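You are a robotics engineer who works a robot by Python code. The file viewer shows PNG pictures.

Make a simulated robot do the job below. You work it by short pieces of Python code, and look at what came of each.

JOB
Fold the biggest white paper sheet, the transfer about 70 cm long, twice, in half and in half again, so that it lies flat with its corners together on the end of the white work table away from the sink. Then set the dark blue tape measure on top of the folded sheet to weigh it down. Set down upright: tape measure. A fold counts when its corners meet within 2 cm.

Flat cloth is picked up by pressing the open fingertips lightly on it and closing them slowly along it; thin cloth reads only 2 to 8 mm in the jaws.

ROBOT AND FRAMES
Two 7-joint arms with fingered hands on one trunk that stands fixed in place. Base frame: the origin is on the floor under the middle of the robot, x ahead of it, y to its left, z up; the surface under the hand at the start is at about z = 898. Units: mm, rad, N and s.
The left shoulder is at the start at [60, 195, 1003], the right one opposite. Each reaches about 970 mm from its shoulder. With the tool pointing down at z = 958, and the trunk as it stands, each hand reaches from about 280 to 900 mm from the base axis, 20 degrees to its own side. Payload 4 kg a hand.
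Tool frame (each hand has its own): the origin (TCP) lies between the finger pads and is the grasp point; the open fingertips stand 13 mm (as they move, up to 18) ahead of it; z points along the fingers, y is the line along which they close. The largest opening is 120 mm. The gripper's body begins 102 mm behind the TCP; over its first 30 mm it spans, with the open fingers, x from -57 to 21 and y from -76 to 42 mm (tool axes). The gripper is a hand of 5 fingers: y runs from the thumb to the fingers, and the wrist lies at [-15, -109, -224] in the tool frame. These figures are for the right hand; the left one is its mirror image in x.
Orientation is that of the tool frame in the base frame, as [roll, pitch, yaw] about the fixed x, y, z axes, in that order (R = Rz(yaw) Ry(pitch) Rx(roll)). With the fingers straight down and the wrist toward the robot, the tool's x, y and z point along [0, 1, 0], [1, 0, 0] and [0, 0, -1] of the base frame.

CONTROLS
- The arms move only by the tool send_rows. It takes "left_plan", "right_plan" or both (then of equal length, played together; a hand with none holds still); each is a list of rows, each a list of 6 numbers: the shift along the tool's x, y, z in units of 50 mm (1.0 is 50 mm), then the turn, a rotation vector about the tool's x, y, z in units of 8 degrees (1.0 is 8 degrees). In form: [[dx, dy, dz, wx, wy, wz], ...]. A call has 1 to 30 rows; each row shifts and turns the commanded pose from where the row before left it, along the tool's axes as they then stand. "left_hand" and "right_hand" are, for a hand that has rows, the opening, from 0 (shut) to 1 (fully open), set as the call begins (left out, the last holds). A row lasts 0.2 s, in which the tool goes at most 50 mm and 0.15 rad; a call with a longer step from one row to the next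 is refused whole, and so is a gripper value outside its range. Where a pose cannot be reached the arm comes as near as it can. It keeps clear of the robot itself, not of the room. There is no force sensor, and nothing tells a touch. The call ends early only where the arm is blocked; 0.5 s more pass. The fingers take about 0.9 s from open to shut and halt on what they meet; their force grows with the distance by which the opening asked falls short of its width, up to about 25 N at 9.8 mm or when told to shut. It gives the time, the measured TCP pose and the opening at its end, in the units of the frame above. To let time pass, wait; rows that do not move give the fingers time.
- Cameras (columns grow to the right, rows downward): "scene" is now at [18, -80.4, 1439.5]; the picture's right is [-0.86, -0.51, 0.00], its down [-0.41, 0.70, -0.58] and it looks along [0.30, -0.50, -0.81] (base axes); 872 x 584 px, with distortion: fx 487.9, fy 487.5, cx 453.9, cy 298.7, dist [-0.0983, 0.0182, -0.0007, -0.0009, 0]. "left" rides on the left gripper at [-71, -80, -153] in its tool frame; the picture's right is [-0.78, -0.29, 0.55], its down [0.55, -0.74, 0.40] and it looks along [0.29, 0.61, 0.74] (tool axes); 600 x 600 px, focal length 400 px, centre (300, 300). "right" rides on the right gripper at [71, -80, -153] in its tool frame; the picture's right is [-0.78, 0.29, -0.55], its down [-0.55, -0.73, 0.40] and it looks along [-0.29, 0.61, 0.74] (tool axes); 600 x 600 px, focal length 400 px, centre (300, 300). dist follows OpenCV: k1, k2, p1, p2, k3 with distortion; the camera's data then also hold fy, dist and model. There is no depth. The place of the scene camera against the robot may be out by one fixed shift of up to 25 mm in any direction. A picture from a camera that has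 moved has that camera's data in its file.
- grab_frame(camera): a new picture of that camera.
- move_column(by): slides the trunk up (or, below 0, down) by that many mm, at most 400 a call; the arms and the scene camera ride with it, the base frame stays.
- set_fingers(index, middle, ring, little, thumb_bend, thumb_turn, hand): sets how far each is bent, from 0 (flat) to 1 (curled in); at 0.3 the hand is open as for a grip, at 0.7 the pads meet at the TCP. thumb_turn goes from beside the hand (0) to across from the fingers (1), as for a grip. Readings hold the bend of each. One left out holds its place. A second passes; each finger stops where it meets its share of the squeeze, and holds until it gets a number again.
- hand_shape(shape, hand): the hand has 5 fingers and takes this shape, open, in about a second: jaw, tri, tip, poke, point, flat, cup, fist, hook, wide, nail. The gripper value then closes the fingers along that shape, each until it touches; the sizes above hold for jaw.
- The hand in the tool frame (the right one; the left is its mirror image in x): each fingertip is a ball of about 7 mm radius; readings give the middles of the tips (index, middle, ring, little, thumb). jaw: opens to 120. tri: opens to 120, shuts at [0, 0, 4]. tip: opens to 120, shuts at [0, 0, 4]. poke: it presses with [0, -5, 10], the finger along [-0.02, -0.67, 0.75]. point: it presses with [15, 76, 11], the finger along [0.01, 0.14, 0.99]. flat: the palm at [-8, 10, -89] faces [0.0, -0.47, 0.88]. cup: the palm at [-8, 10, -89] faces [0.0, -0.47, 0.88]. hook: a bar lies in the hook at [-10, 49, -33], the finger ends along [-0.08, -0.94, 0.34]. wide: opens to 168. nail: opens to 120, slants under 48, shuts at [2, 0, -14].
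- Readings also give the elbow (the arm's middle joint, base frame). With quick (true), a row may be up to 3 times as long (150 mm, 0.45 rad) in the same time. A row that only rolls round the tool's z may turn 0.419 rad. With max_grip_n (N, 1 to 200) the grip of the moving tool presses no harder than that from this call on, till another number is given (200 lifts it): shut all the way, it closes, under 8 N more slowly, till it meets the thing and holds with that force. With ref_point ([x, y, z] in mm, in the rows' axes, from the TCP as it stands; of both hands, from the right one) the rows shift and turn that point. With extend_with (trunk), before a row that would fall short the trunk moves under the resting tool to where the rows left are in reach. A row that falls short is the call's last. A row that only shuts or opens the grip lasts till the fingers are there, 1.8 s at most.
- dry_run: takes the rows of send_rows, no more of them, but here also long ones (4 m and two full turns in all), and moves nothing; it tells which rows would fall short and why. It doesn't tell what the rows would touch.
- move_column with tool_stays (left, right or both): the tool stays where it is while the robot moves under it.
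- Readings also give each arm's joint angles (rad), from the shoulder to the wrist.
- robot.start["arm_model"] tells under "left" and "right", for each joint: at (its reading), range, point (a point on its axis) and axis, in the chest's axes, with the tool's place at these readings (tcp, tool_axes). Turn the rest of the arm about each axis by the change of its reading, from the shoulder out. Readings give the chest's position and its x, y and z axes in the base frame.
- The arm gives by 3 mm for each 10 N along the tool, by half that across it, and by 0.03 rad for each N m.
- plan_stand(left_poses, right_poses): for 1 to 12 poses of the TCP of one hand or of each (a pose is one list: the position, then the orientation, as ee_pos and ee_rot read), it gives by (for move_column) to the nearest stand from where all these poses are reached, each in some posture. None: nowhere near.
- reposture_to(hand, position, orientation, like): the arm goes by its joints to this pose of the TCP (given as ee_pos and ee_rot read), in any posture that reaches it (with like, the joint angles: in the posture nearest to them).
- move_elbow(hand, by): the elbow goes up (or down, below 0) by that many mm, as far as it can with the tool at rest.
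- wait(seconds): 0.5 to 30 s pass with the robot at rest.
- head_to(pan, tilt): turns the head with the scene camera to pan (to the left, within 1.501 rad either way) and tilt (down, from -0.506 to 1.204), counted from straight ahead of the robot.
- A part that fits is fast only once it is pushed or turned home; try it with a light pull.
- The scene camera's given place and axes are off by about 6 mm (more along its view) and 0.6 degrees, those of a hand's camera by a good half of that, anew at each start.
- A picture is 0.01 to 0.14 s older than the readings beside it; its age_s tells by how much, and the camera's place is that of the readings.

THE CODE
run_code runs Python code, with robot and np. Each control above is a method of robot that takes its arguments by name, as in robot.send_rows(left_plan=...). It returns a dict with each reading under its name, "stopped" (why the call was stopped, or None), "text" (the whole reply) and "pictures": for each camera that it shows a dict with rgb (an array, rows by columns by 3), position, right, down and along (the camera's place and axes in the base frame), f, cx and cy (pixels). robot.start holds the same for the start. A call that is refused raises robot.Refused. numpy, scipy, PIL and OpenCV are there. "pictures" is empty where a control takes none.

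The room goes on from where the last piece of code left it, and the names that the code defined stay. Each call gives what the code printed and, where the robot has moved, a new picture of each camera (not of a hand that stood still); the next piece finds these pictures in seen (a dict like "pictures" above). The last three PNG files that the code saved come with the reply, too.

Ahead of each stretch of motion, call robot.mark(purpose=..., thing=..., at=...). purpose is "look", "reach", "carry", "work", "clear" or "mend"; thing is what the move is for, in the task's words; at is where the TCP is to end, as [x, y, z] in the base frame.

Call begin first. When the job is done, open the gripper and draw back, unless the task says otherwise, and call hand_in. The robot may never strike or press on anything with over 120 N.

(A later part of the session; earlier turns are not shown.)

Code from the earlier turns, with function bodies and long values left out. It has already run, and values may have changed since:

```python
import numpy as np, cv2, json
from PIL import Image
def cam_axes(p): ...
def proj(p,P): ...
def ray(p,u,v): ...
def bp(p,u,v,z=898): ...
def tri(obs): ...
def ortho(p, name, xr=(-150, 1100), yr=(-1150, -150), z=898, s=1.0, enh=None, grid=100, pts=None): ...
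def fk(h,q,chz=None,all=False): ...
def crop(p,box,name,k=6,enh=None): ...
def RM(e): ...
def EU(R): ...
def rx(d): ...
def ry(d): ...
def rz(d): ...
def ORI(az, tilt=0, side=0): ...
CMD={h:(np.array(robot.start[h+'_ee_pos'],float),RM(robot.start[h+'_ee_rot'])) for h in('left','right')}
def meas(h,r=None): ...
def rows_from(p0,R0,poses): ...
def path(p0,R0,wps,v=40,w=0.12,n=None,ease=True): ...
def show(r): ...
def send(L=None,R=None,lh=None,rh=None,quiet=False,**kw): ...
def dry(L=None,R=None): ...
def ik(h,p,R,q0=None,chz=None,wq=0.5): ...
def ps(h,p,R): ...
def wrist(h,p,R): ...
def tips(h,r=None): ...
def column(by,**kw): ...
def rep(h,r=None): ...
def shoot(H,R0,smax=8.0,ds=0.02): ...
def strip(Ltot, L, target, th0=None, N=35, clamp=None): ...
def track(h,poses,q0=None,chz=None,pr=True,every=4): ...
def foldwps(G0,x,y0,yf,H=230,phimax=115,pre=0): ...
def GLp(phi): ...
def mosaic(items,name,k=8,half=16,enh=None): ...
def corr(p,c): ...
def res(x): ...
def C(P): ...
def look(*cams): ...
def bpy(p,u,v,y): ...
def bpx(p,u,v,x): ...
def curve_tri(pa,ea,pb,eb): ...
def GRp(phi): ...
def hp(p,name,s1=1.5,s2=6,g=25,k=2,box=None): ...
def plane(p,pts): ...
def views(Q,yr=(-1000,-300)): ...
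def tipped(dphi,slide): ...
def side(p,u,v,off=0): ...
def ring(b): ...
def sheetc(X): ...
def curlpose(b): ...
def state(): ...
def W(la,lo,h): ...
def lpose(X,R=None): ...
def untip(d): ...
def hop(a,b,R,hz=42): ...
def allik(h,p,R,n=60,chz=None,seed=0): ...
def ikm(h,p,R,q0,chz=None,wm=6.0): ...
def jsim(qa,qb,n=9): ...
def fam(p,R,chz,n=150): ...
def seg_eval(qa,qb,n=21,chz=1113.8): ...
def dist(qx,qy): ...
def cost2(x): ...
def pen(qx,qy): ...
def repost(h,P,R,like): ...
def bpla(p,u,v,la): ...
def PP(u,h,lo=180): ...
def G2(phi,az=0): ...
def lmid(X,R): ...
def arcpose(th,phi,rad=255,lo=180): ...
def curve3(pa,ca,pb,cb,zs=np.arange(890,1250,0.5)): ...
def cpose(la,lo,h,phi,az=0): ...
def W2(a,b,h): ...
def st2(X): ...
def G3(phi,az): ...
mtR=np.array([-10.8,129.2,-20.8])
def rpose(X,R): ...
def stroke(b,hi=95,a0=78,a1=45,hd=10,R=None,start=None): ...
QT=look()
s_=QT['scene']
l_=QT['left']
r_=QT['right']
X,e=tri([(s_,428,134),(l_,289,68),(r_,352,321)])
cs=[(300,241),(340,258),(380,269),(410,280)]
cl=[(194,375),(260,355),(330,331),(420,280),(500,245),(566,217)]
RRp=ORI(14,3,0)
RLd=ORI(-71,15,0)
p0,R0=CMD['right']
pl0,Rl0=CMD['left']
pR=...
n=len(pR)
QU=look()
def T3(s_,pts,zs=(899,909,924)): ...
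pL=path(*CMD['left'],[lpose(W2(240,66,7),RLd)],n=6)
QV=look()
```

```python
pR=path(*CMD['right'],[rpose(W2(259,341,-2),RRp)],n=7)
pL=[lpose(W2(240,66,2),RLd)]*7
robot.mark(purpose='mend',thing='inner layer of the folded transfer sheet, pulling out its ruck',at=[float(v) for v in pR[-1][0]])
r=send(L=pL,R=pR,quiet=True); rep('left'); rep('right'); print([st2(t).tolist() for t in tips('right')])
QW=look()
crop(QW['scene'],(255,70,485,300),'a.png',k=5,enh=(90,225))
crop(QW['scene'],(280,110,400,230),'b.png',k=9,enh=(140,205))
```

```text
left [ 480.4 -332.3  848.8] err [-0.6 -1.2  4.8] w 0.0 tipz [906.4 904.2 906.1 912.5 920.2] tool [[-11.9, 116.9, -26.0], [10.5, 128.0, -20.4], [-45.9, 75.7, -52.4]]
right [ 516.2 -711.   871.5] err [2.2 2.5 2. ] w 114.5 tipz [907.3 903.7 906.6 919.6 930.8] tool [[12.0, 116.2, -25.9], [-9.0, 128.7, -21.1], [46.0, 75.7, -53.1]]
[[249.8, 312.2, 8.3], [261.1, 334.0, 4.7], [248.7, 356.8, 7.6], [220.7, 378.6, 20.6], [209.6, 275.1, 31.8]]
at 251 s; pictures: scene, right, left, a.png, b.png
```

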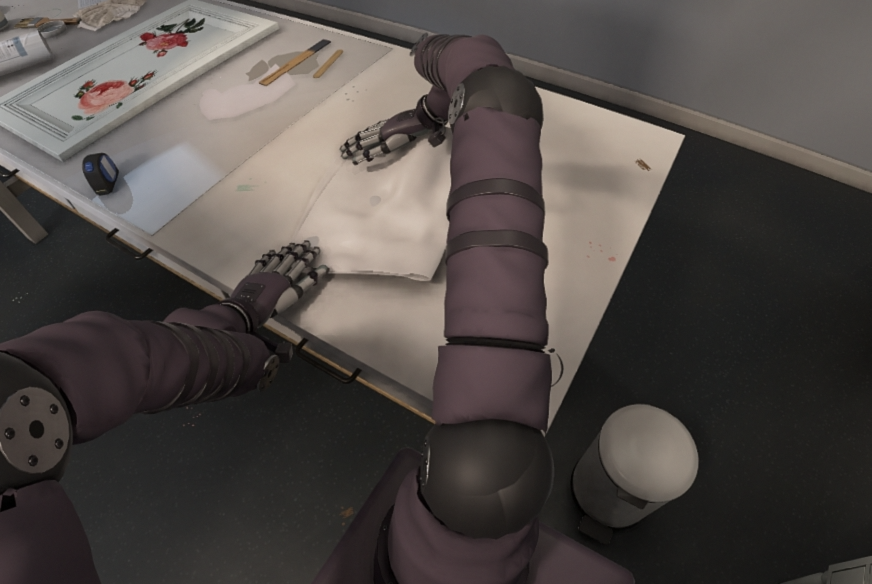

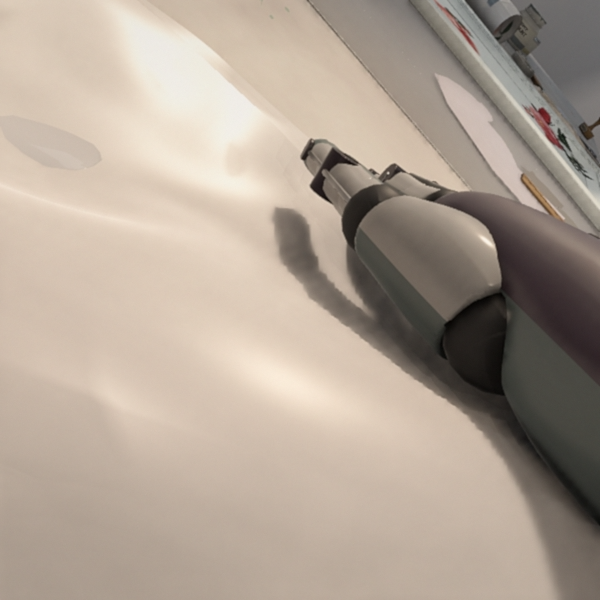

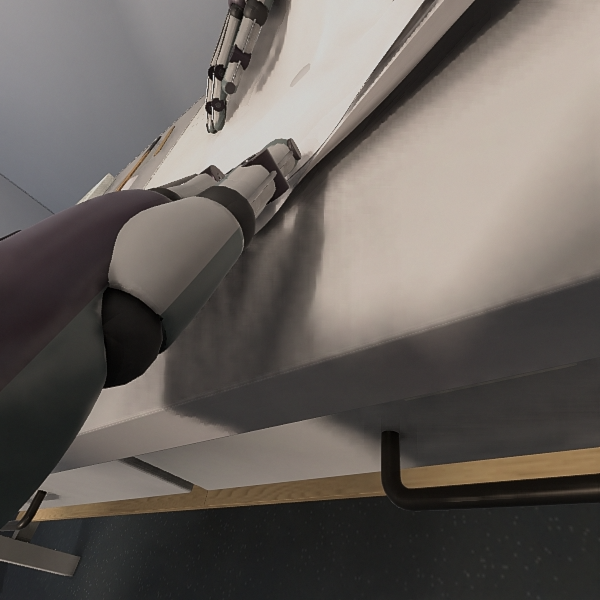

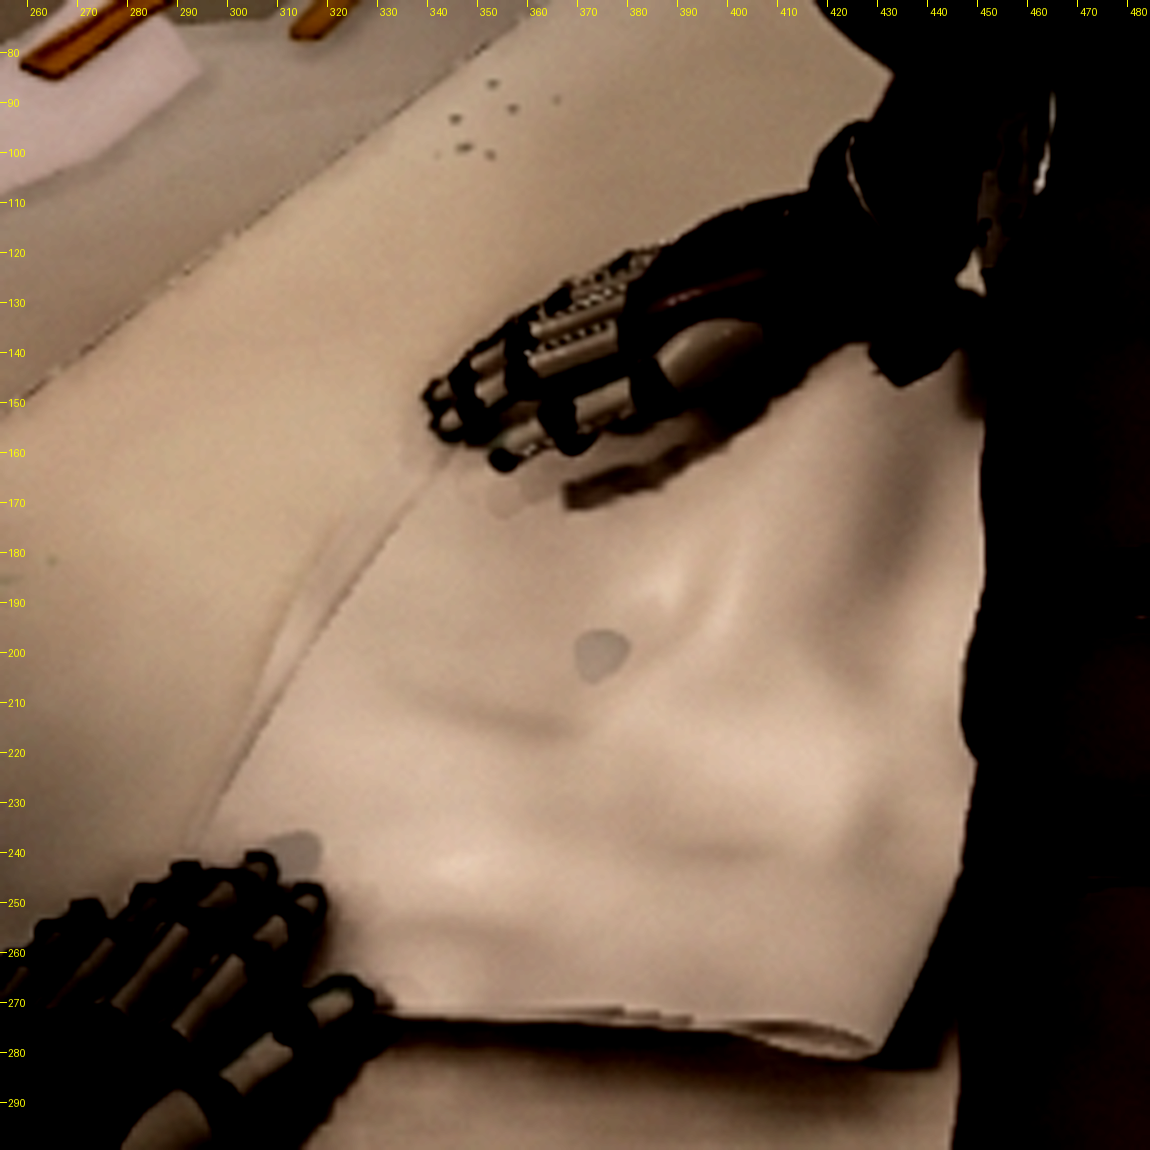

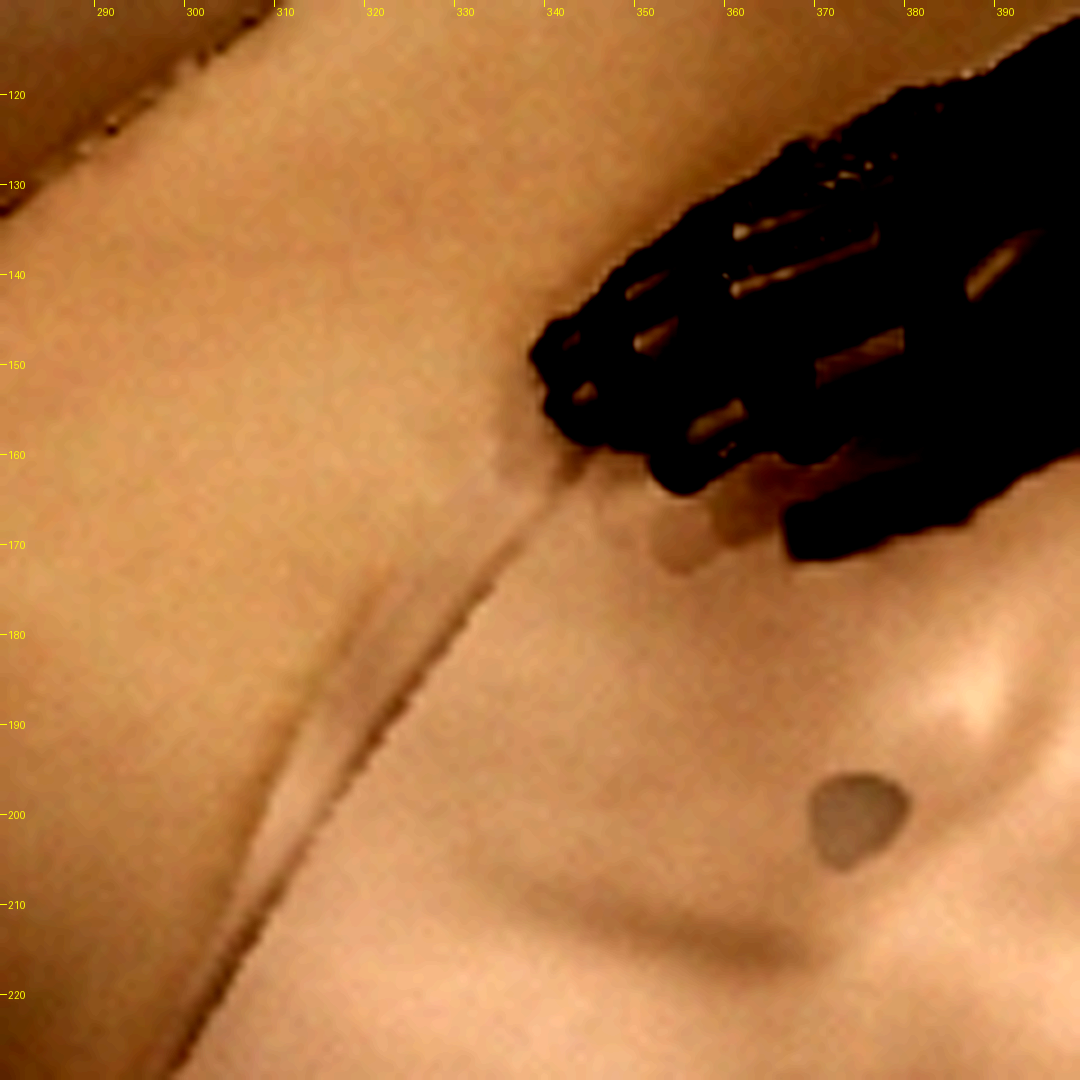

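```python
pl0,Rl0=CMD['left']
pL=path(pl0,Rl0,[lpose(W2(240,66,35),RLd),lpose(W2(228,130,68),RLd),lpose(W2(214,203,58),RLd)],v=34)
pL+=path(*pL[-1],[lpose(W2(214,205,25),RLd),lpose(W2(215,205,7),RLd)],n=4)
pL+=path(*pL[-1],[lpose(W2(238,192,6),RLd)],n=6)
print(len(pL),dry(L=pL))
robot.mark(purpose='mend',thing='top half of the folded transfer sheet, drawing it straight',at=[float(v) for v in pL[-1][0]])
r=send(L=pL,quiet=True); rep('left'); rep('right'); print([st2(t).tolist() for t in tips('left')])
QX=look()
crop(QX['scene'],(255,70,485,300),'a.png',k=5,enh=(90,225))
crop(QX['scene'],(280,110,400,230),'b.png',k=9,enh=(140,205))
Image.fromarray(QX['right']['rgb']).save('c.png')
```

```text
17 every row is in reach
left fingertips at the last pose, as now bent (base frame): [[545.0, -554.0, 906.0], [571.0, -559.0, 904.0], [588.0, -541.0, 906.0], [601.0, -507.0, 914.0], [498.0, -521.0, 922.0]]
left [ 521.3 -448.5  852. ] err [-0.3  1.9  4. ] w 0.0 tipz [907.9 906.6 907.7 914.6 922.4] tool [[-11.9, 116.9, -26.0], [10.1, 127.3, -21.7], [-45.9, 75.7, -52.4]]
right [ 516.  -715.6  873.3] err [ 2.  -2.1  3.8] w 114.5 tipz [908.6 904.1 908.1 921.2 932.2] tool [[12.1, 116.9, -25.8], [-9.5, 127.8, -20.3], [46.0, 75.7, -53.1]]
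[[215.1, 176.2, 8.9], [236.9, 187.8, 7.6], [259.3, 178.7, 8.7], [283.3, 151.3, 15.6], [181.9, 128.9, 23.4]]
at 255 s; pictures: scene, right, left, a.png, b.png, c.png
```

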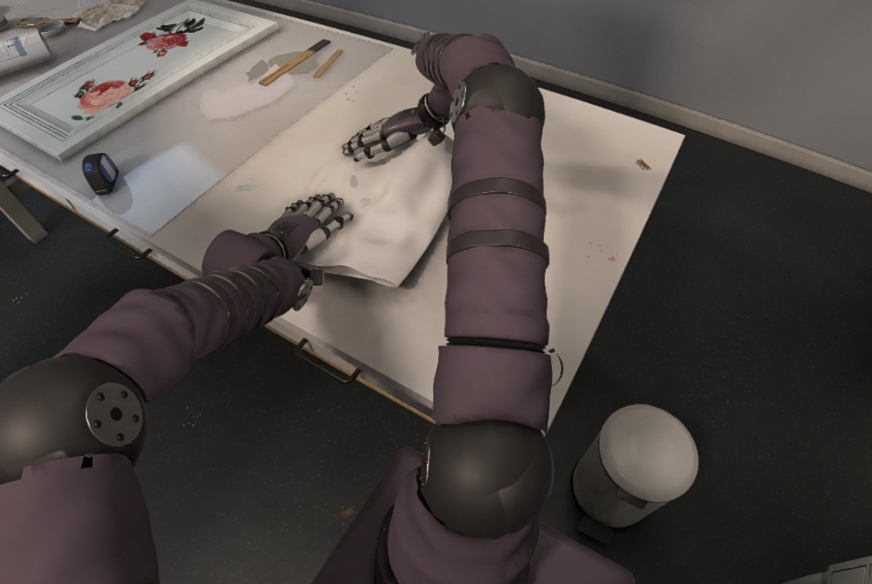

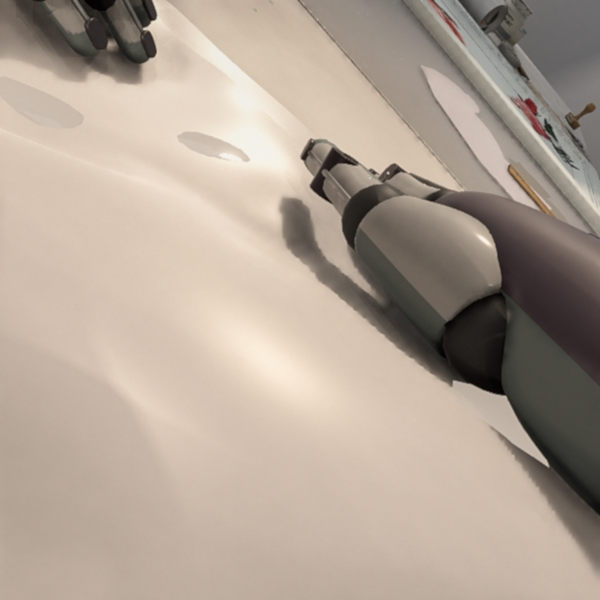

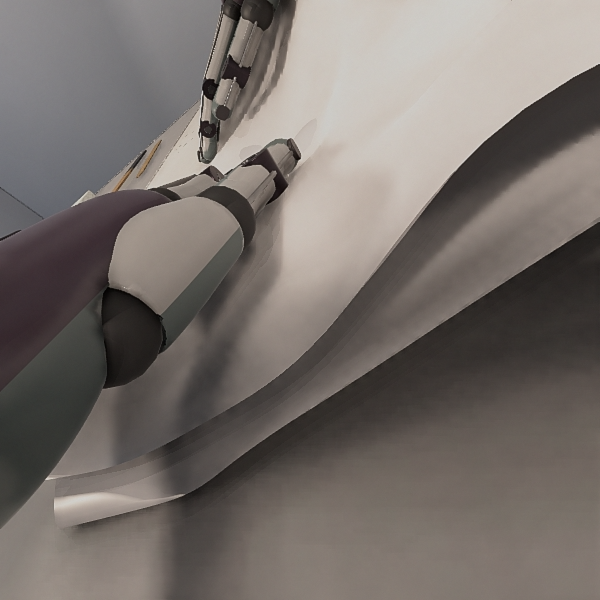

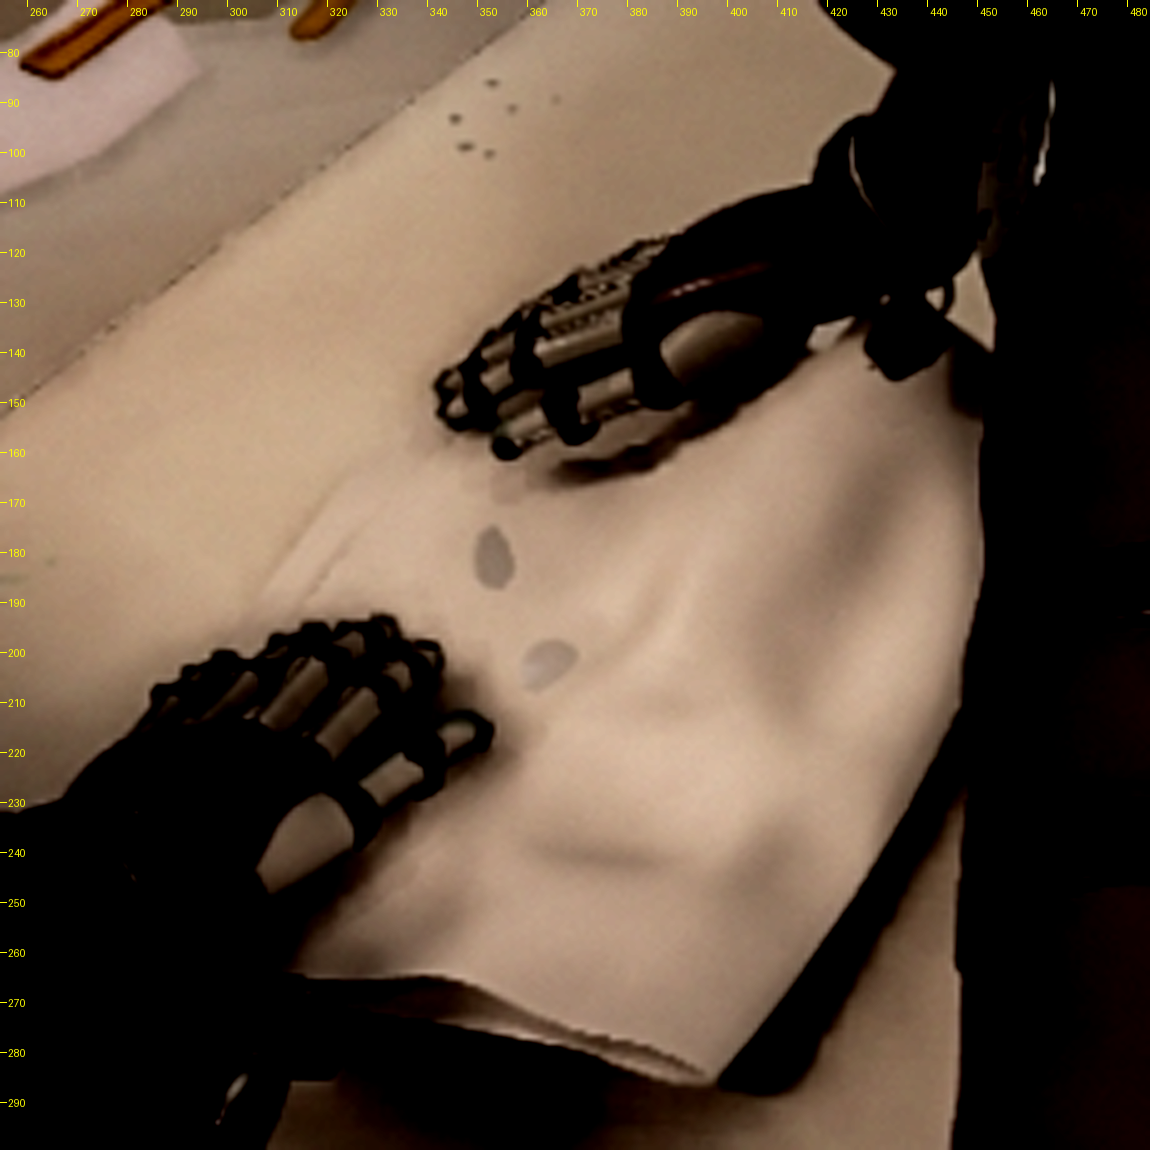

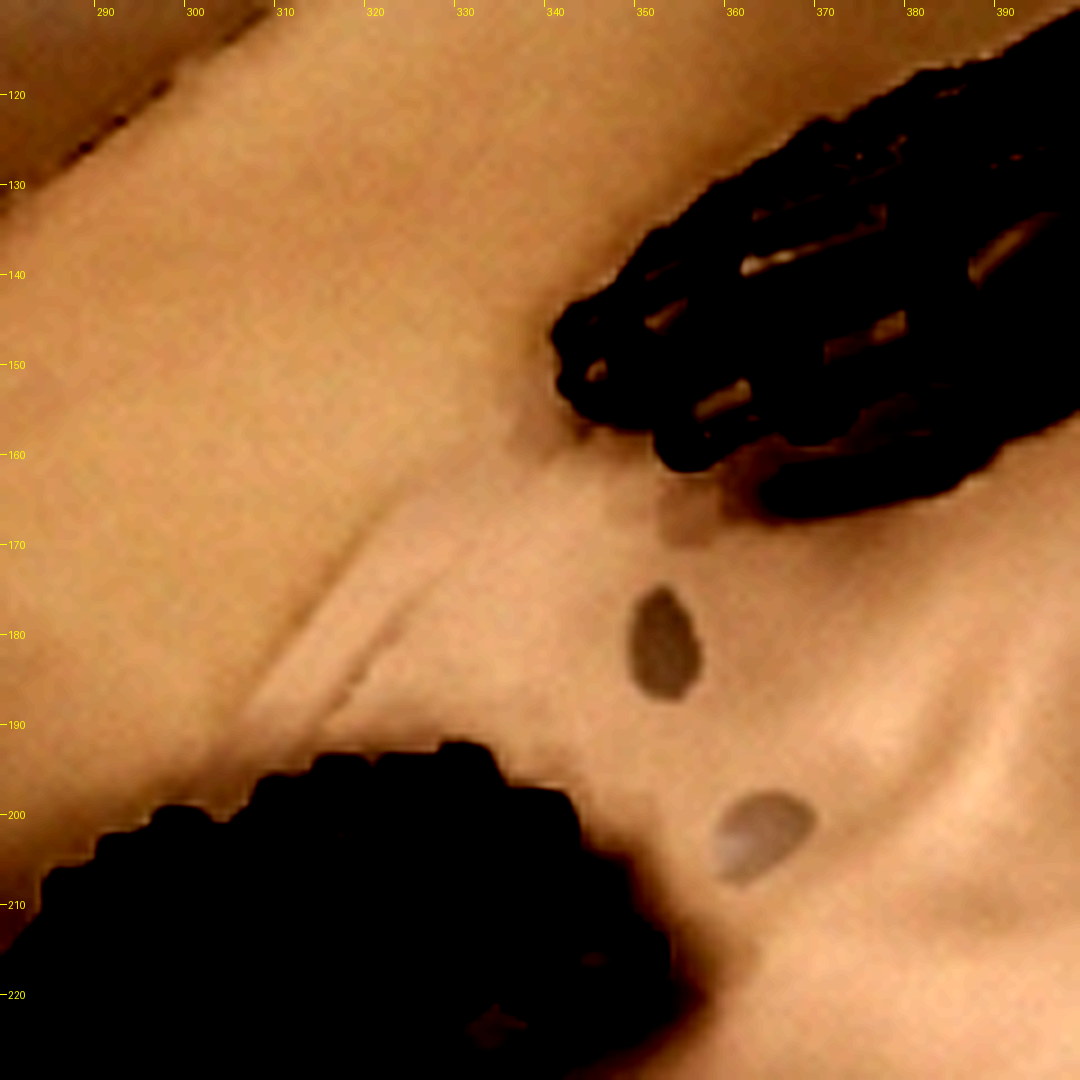

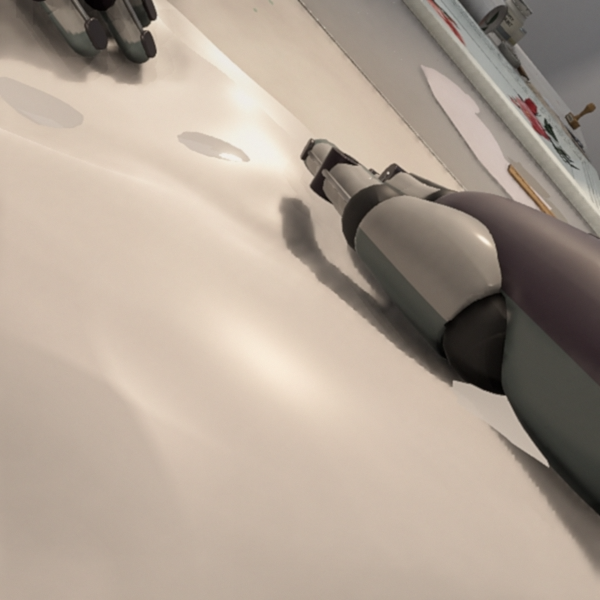

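```python
p0,R0=CMD['right']
RRv=ORI(5,2,0)
pR=path(p0,R0,[(p0+[0,0,42],R0),rpose(W2(215,318,105),RRv),rpose(W2(110,270,160),RRv)],v=38,w=0.1)
robot.mark(purpose='reach',thing='crease of the second fold of the transfer sheet',at=[float(v) for v in pR[-1][0]])
r=send(R=pR,quiet=True); rep('left')
QY=look()
crop(QY['scene'],(255,70,485,300),'a.png',k=5,enh=(90,225))
Image.fromarray(QY['left']['rgb']).save('b.png')
```

```text
left [ 520.9 -449.7  853. ] err [-0.7  0.7  5. ] w 0.0 tipz [909.5 906.  909.1 915.8 923.8] tool [[-11.9, 116.9, -26.0], [10.2, 129.3, -18.9], [-45.9, 75.7, -52.4]]
at 257 s; pictures: scene, right, a.png, b.png
```

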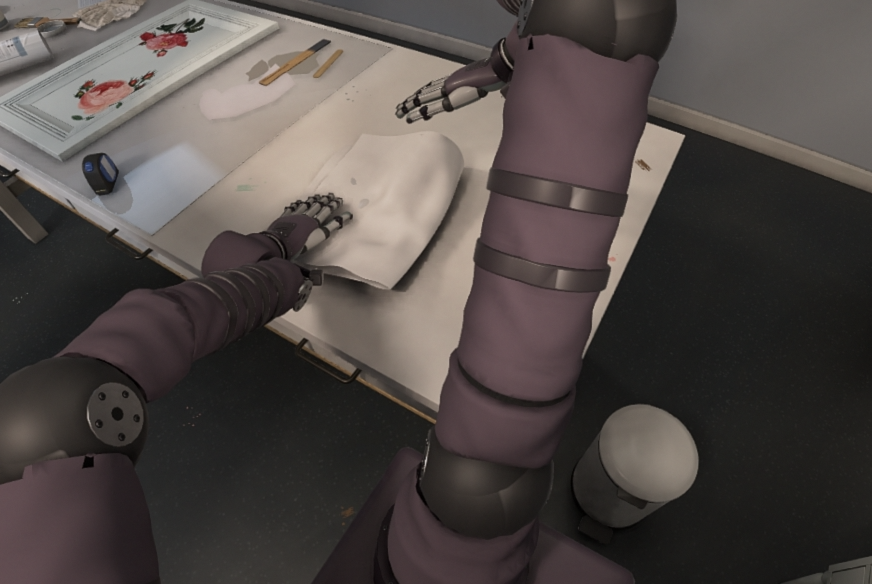

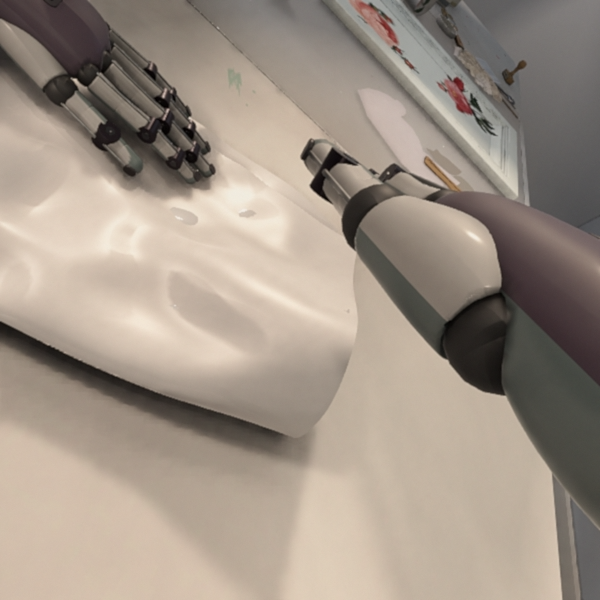

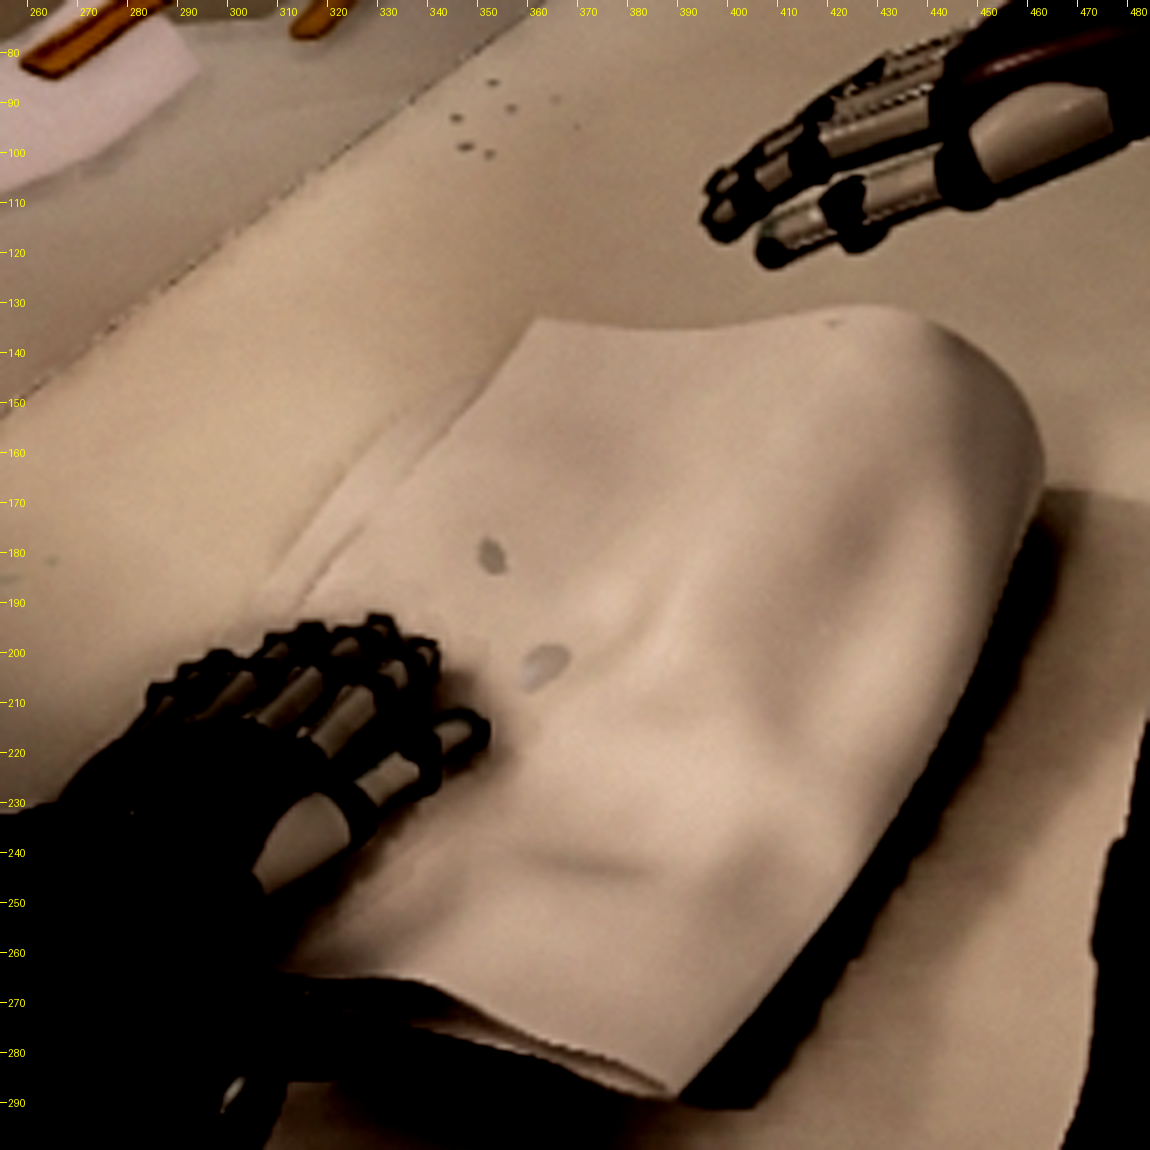

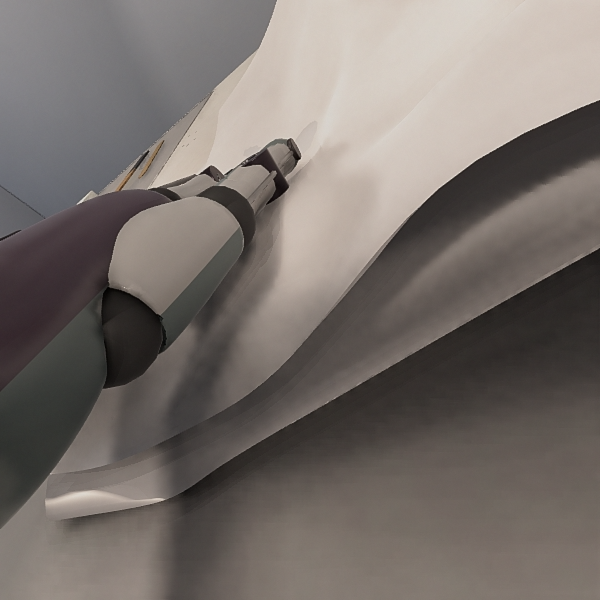

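```python
s_=QY['scene']; r_=QY['right']; l_=QY['left']
T3(s_,[('K',(390,289)),('f',(420,252)),('f',(447,205)),('f',(463,168)),('C',(361.5,133)),('Fe',(314,191)),('Fe',(335,165)),('T',(306,187)),('T',(322,163)),('T',(335,151))],(899,919,939,959))
for uv in [(0,321),(100,371),(200,407),(298,436)]: print('r',uv,[st2(bp(r_,*uv,z=z)).tolist() for z in (904,919,939)])
for uv in [(230,143),(280,180),(335,211),(340,232),(265,183)]: print('re',uv,[st2(bp(r_,*uv,z=z)).tolist() for z in (904,919,939)])
X,e=tri([(s_,421,134),(r_,348,311)]); print('spot',st2(X),e)
X,e=tri([(s_,353,181),(r_,247,214)]); print('spot',st2(X),e)
X,e=tri([(s_,364,203),(r_,183,216)]); print('spot',st2(X),e)
for uv in [(50,519),(175,495),(300,420),(450,331),(599,249)]: print('l',uv,[st2(bp(l_,*uv,z=z)).tolist() for z in (904,919,939,959)])
crop(r_,(0,100,400,460),'a.png',k=3,enh=(130,240))
```

```text
K (390, 289) [[72.6, 3.1, 0.0], [66.8, -11.0, 20.0], [61.1, -25.2, 40.0], [55.4, -39.3, 60.0]]
f (420, 252) [[41.8, 90.5, 0.0], [37.0, 73.7, 20.0], [32.2, 56.9, 40.0], [27.4, 40.0, 60.0]]
f (447, 205) [[17.7, 214.3, 0.0], [13.6, 193.6, 20.0], [9.5, 172.9, 40.0], [5.5, 152.1, 60.0]]
f (463, 168) [[6.1, 326.0, 0.0], [2.4, 301.7, 20.0], [-1.3, 277.6, 40.0], [-4.9, 253.4, 60.0]]
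C (361.5, 133) [[242.6, 402.2, 0.0], [231.6, 375.7, 20.0], [220.5, 349.1, 40.0], [209.5, 322.5, 60.0]]
Fe (314, 191) [[279.4, 206.5, 0.0], [267.1, 186.0, 20.0], [254.9, 165.6, 40.0], [242.7, 145.1, 60.0]]
Fe (335, 165) [[264.3, 288.5, 0.0], [252.6, 265.5, 20.0], [240.8, 242.5, 40.0], [229.0, 219.5, 60.0]]
T (306, 187) [[299.1, 214.8, 0.0], [286.2, 194.2, 20.0], [273.4, 173.4, 40.0], [260.6, 152.7, 60.0]]
T (322, 163) [[293.0, 290.2, 0.0], [280.3, 267.1, 20.0], [267.6, 244.0, 40.0], [255.0, 220.9, 60.0]]
T (335, 151) [[279.3, 332.3, 0.0], [267.1, 307.9, 20.0], [254.8, 283.5, 40.0], [242.7, 259.1, 60.0]]
r (0, 321) [[33.6, 97.6, 5.0], [27.6, 99.6, 20.0], [19.8, 102.3, 40.0]]
r (100, 371) [[19.2, 159.4, 5.0], [14.0, 158.1, 20.0], [7.1, 156.4, 40.0]]
r (200, 407) [[11.7, 230.3, 5.0], [7.0, 225.1, 20.0], [0.7, 218.2, 40.0]]
r (298, 436) [[7.7, 315.6, 5.0], [3.1, 305.8, 20.0], [-2.9, 292.8, 40.0]]
re (230, 143) [[296.0, 206.0, 5.0], [275.9, 202.2, 20.0], [248.9, 197.1, 40.0]]
re (280, 180) [[282.9, 270.8, 5.0], [263.5, 263.5, 20.0], [237.6, 253.7, 40.0]]
re (335, 211) [[283.0, 350.0, 5.0], [263.6, 338.3, 20.0], [237.7, 322.9, 40.0]]
re (340, 232) [[253.1, 357.9, 5.0], [235.3, 345.9, 20.0], [211.6, 329.8, 40.0]]
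re (265, 183) [[265.5, 253.3, 5.0], [247.1, 247.0, 20.0], [222.4, 238.5, 40.0]]
spot [ 82.8 301.6  86.8] [array([0.3, 0.6]), array([ 1.5, -1. ])]
spot [208.6 238.9   7.3] [array([0.2, 0.3]), array([ 0.6, -0.5])]
spot [168.2 180.6   9.9] [array([0.2, 0.2]), array([ 0.5, -0.5])]
l (50, 519) [[327.5, 36.3, 5.0], [294.0, 18.9, 20.0], [249.4, -4.2, 40.0], [204.7, -27.2, 60.0]]
l (175, 495) [[254.3, 14.1, 5.0], [235.5, 1.2, 20.0], [210.5, -15.9, 40.0], [185.5, -33.0, 60.0]]
l (300, 420) [[207.4, 13.7, 5.0], [198.1, 1.0, 20.0], [185.7, -16.1, 40.0], [173.2, -33.2, 60.0]]
l (450, 331) [[163.8, 13.2, 5.0], [163.2, 0.5, 20.0], [162.5, -16.4, 40.0], [161.7, -33.3, 60.0]]
l (599, 249) [[130.8, 11.4, 5.0], [136.9, -1.0, 20.0], [145.0, -17.4, 40.0], [153.1, -33.8, 60.0]]
at 257 s; pictures: a.png
```

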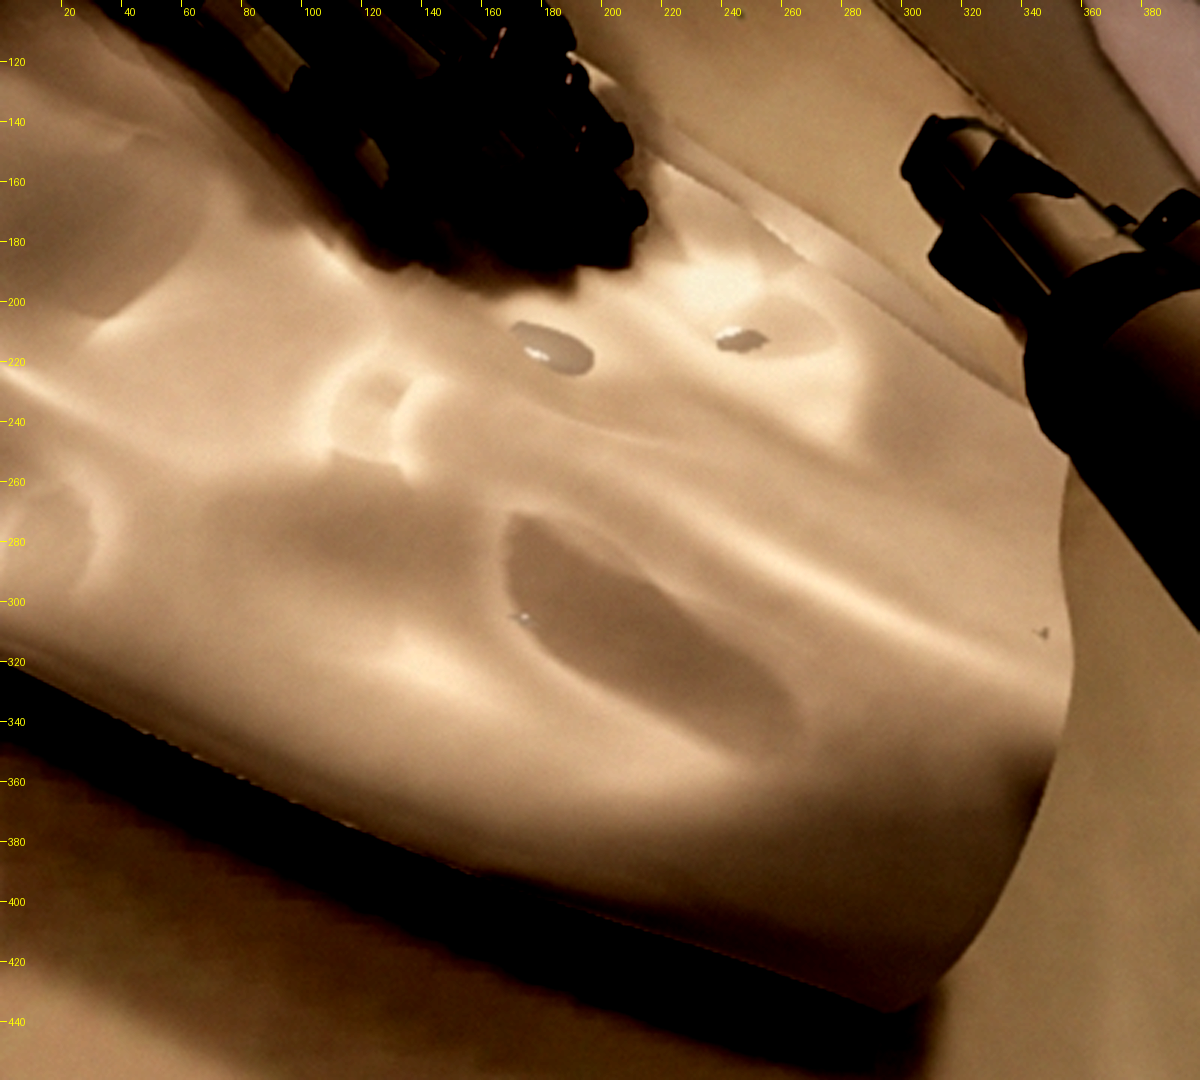

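```python
Kn=sheetc(W2(46,-12,0))[:2]; K2=Kn.copy(); psi=15.0; print(K2,W2(0,0,0),W2(280,350,0))
RRf=ORI(10,17,0)
def dab(b,a=26,hi=60,hd=3,start=None,R=None,hi0=None,n=4):
    R=RRf if R is None else R
    p0,R0=start or CMD['right']; t0=st2(p0+R0@mtR)
    w=[] if t0[2]>40 else [rpose(W2(t0[0]-1,t0[1]+3,t0[2]+0.55*hi),R0)]
    up=path(p0,R0,w+[rpose(W2(a-4,b-4,hi),R)],v=40,w=0.12)
    dn=path(*up[-1],[rpose(W2(a-1,b,22),R),rpose(W2(a,b,hd),R)],n=n)
    return up+dn+[dn[-1]]
pR=path(*CMD['right'],[rpose(W2(40,150,140),ORI(8,12,0)),rpose(W2(24,50,92),RRf)],v=45,w=0.12)
pR+=path(*pR[-1],[rpose(W2(27,46,40),RRf),rpose(W2(28,46,3),RRf)],n=6)
pR+=dab(106,hi=62,start=pR[-1])
print(len(pR),dry(R=pR))
robot.mark(purpose='work',thing='crease of the second fold of the transfer sheet',at=[float(v) for v in pR[-1][0]])
r=send(R=pR,quiet=True); rep('left'); rep('right'); print([st2(t).tolist() for t in tips('right')])
QZ=look()
crop(QZ['scene'],(255,90,485,320),'a.png',k=5,enh=(90,225))
Image.fromarray(QZ['left']['rgb']).save('b.png')
```

```text
[ 50.8 281.6] [ 321.21523236 -432.49547678  899.        ] [ 657.73826538 -728.55670059  899.        ]
22 every row is in reach
right fingertips at the last pose, as now bent (base frame): [[347.0, -513.0, 903.0], [364.0, -533.0, 900.0], [358.0, -556.0, 903.0], [334.0, -584.0, 910.0], [296.0, -487.0, 917.0]]
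left [ 520.6 -449.7  852.7] err [-1.   0.7  4.7] w 0.0 tipz [909.1 905.5 908.7 915.4 923.4] tool [[-11.9, 116.9, -26.0], [11.1, 128.3, -19.1], [-45.9, 75.7, -52.4]]
right [ 247.4 -542.7  847.1] err [-0.3 -0.6  2.8] w 114.5 tipz [907.5 908.2 909.2 914.  920.7] tool [[11.9, 116.5, -25.9], [-11.6, 129.9, -22.2], [46.0, 75.7, -53.1]]
[[11.1, 83.8, 8.5], [25.0, 107.3, 9.2], [14.2, 128.7, 10.2], [-15.7, 152.0, 15.0], [-36.1, 49.6, 21.7]]
at 262 s; pictures: scene, right, a.png, b.png
```

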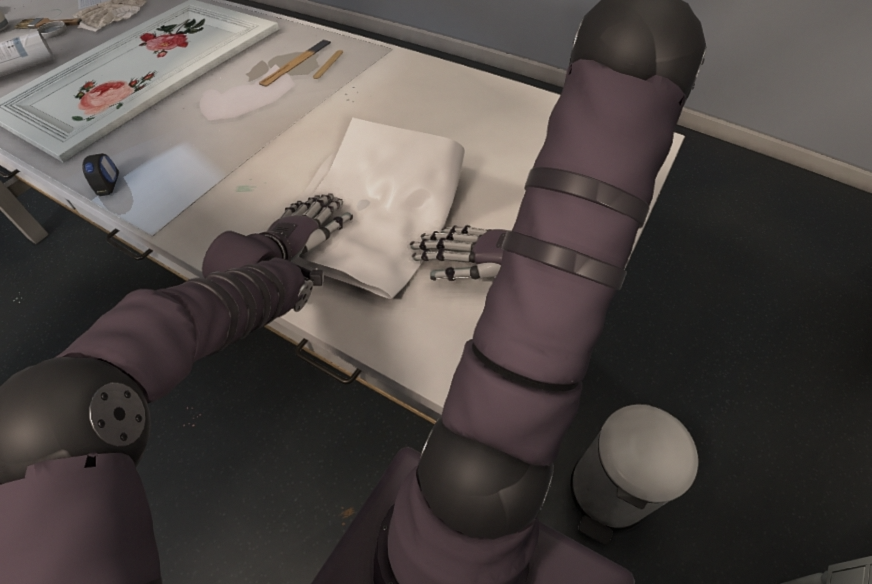

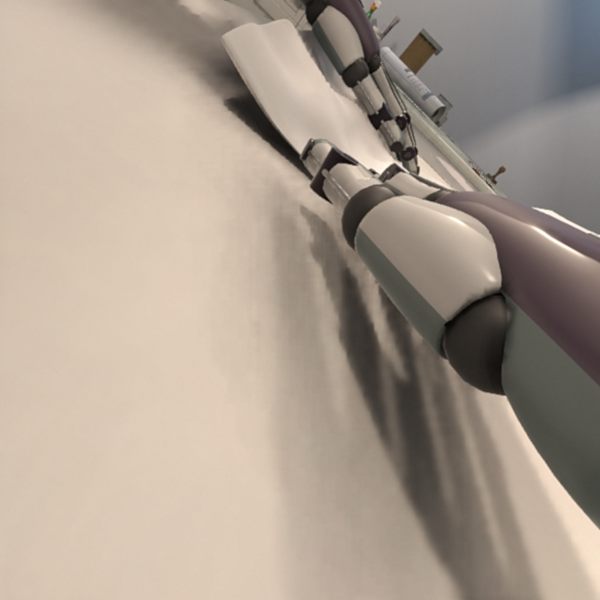

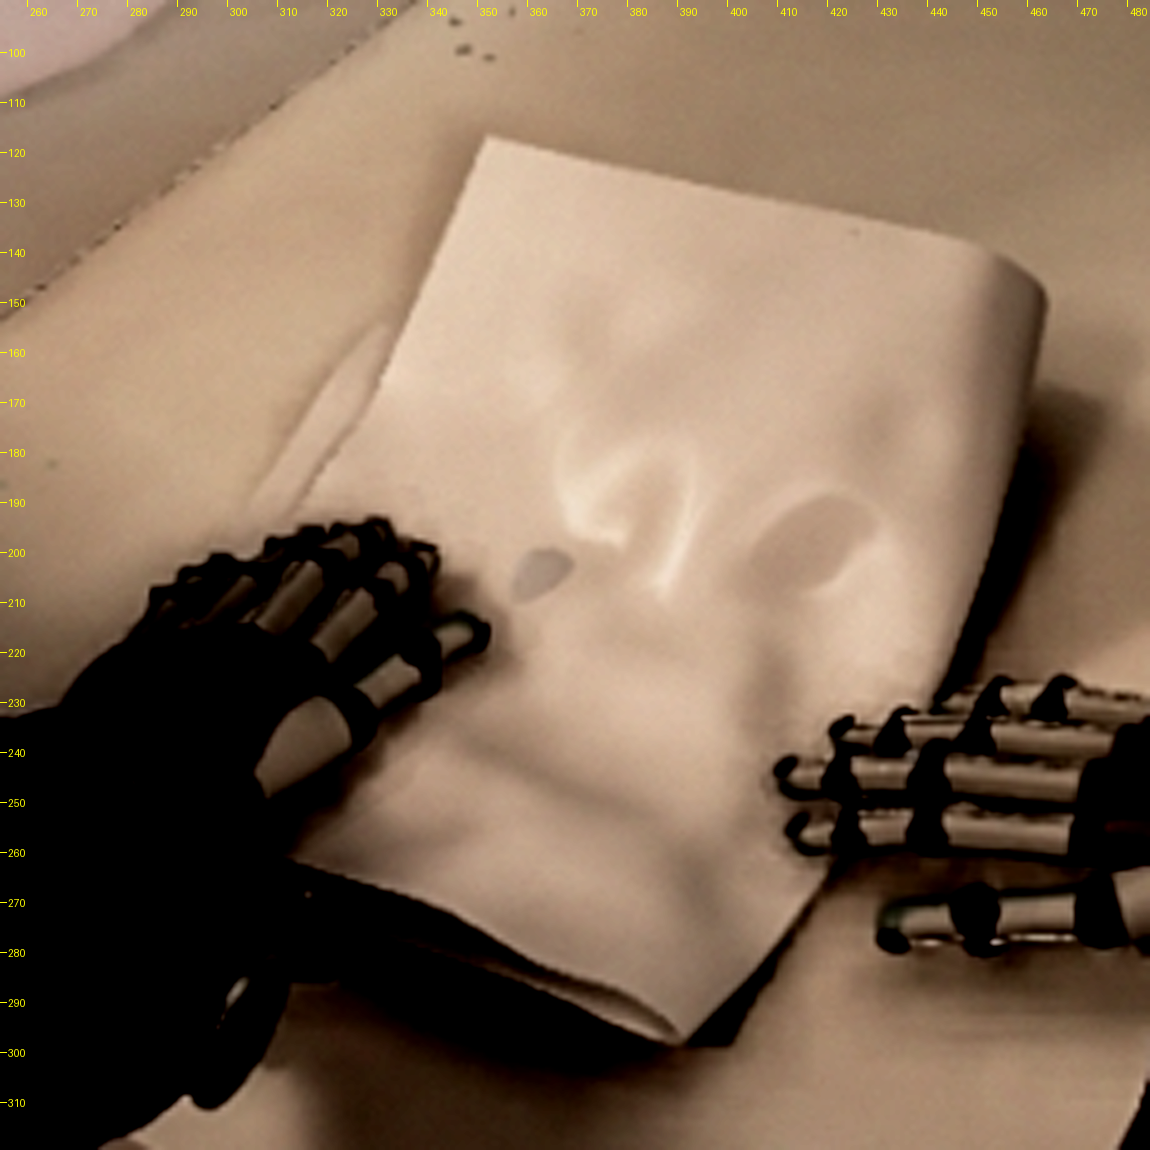

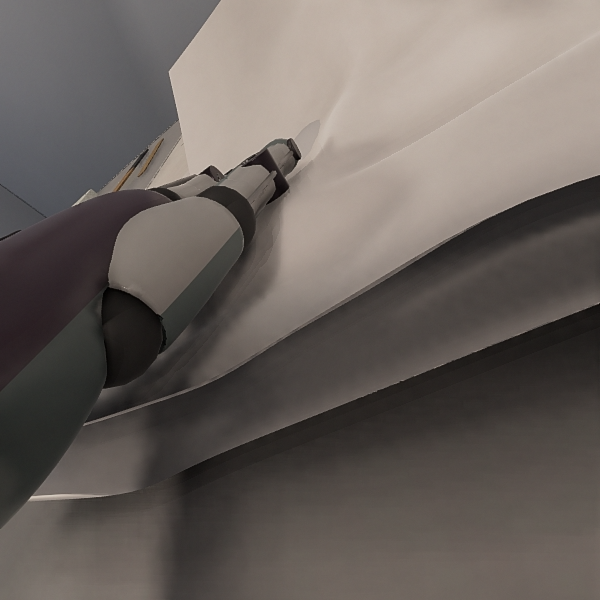

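```python
T3(QZ['scene'],[('K',(390,298)),('f',(420,262)),('f',(447,218)),('f',(459,178)),('f',(463,150))],(904,919,939,959))
pR=dab(165,hi=80,n=5); pR+=dab(222,hi=88,start=pR[-1],n=5)
robot.mark(purpose='work',thing='crease of the second fold of the transfer sheet',at=[float(v) for v in pR[-1][0]])
r=send(R=pR,quiet=True); rep('left'); rep('right'); print([st2(t).tolist() for t in tips('right')])
Q1=look()
crop(Q1['scene'],(255,90,485,320),'a.png',k=5,enh=(90,225))
Image.fromarray(Q1['left']['rgb']).save('b.png')
```

```text
K (390, 298) [[19.5, -8.6, 5.0], [13.7, -17.9, 20.0], [5.8, -30.2, 40.0], [-2.0, -42.7, 60.0]]
f (420, 262) [[2.9, 78.1, 5.0], [-2.6, 66.7, 20.0], [-9.9, 51.6, 40.0], [-17.2, 36.4, 60.0]]
f (447, 218) [[-3.5, 192.3, 5.0], [-8.7, 178.2, 20.0], [-15.9, 159.5, 40.0], [-23.0, 140.7, 60.0]]
f (459, 178) [[13.2, 304.2, 5.0], [7.4, 287.5, 20.0], [-0.2, 265.3, 40.0], [-7.8, 243.1, 60.0]]
f (463, 150) [[35.1, 390.5, 5.0], [28.9, 371.7, 20.0], [20.5, 346.8, 40.0], [12.2, 321.8, 60.0]]
left [ 520.9 -449.3  852.9] err [-0.7  1.1  4.9] w 0.0 tipz [909.4 905.8 909.  915.7 923.7] tool [[-11.9, 116.9, -26.0], [11.1, 128.3, -19.1], [-45.9, 75.7, -52.4]]
right [ 271.2 -657.9  851.2] err [ 3.4 -1.5  6.9] w 0.1 tipz [915.6 915.3 918.1 920.2 926.1] tool [[12.2, 117.8, -27.0], [-11.6, 129.9, -22.2], [46.0, 75.7, -53.1]]
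[[13.8, 200.5, 16.6], [26.9, 224.3, 16.3], [16.9, 247.4, 19.1], [-13.7, 269.1, 21.2], [-34.6, 166.7, 27.1]]
at 268 s; pictures: scene, right, a.png, b.png
```

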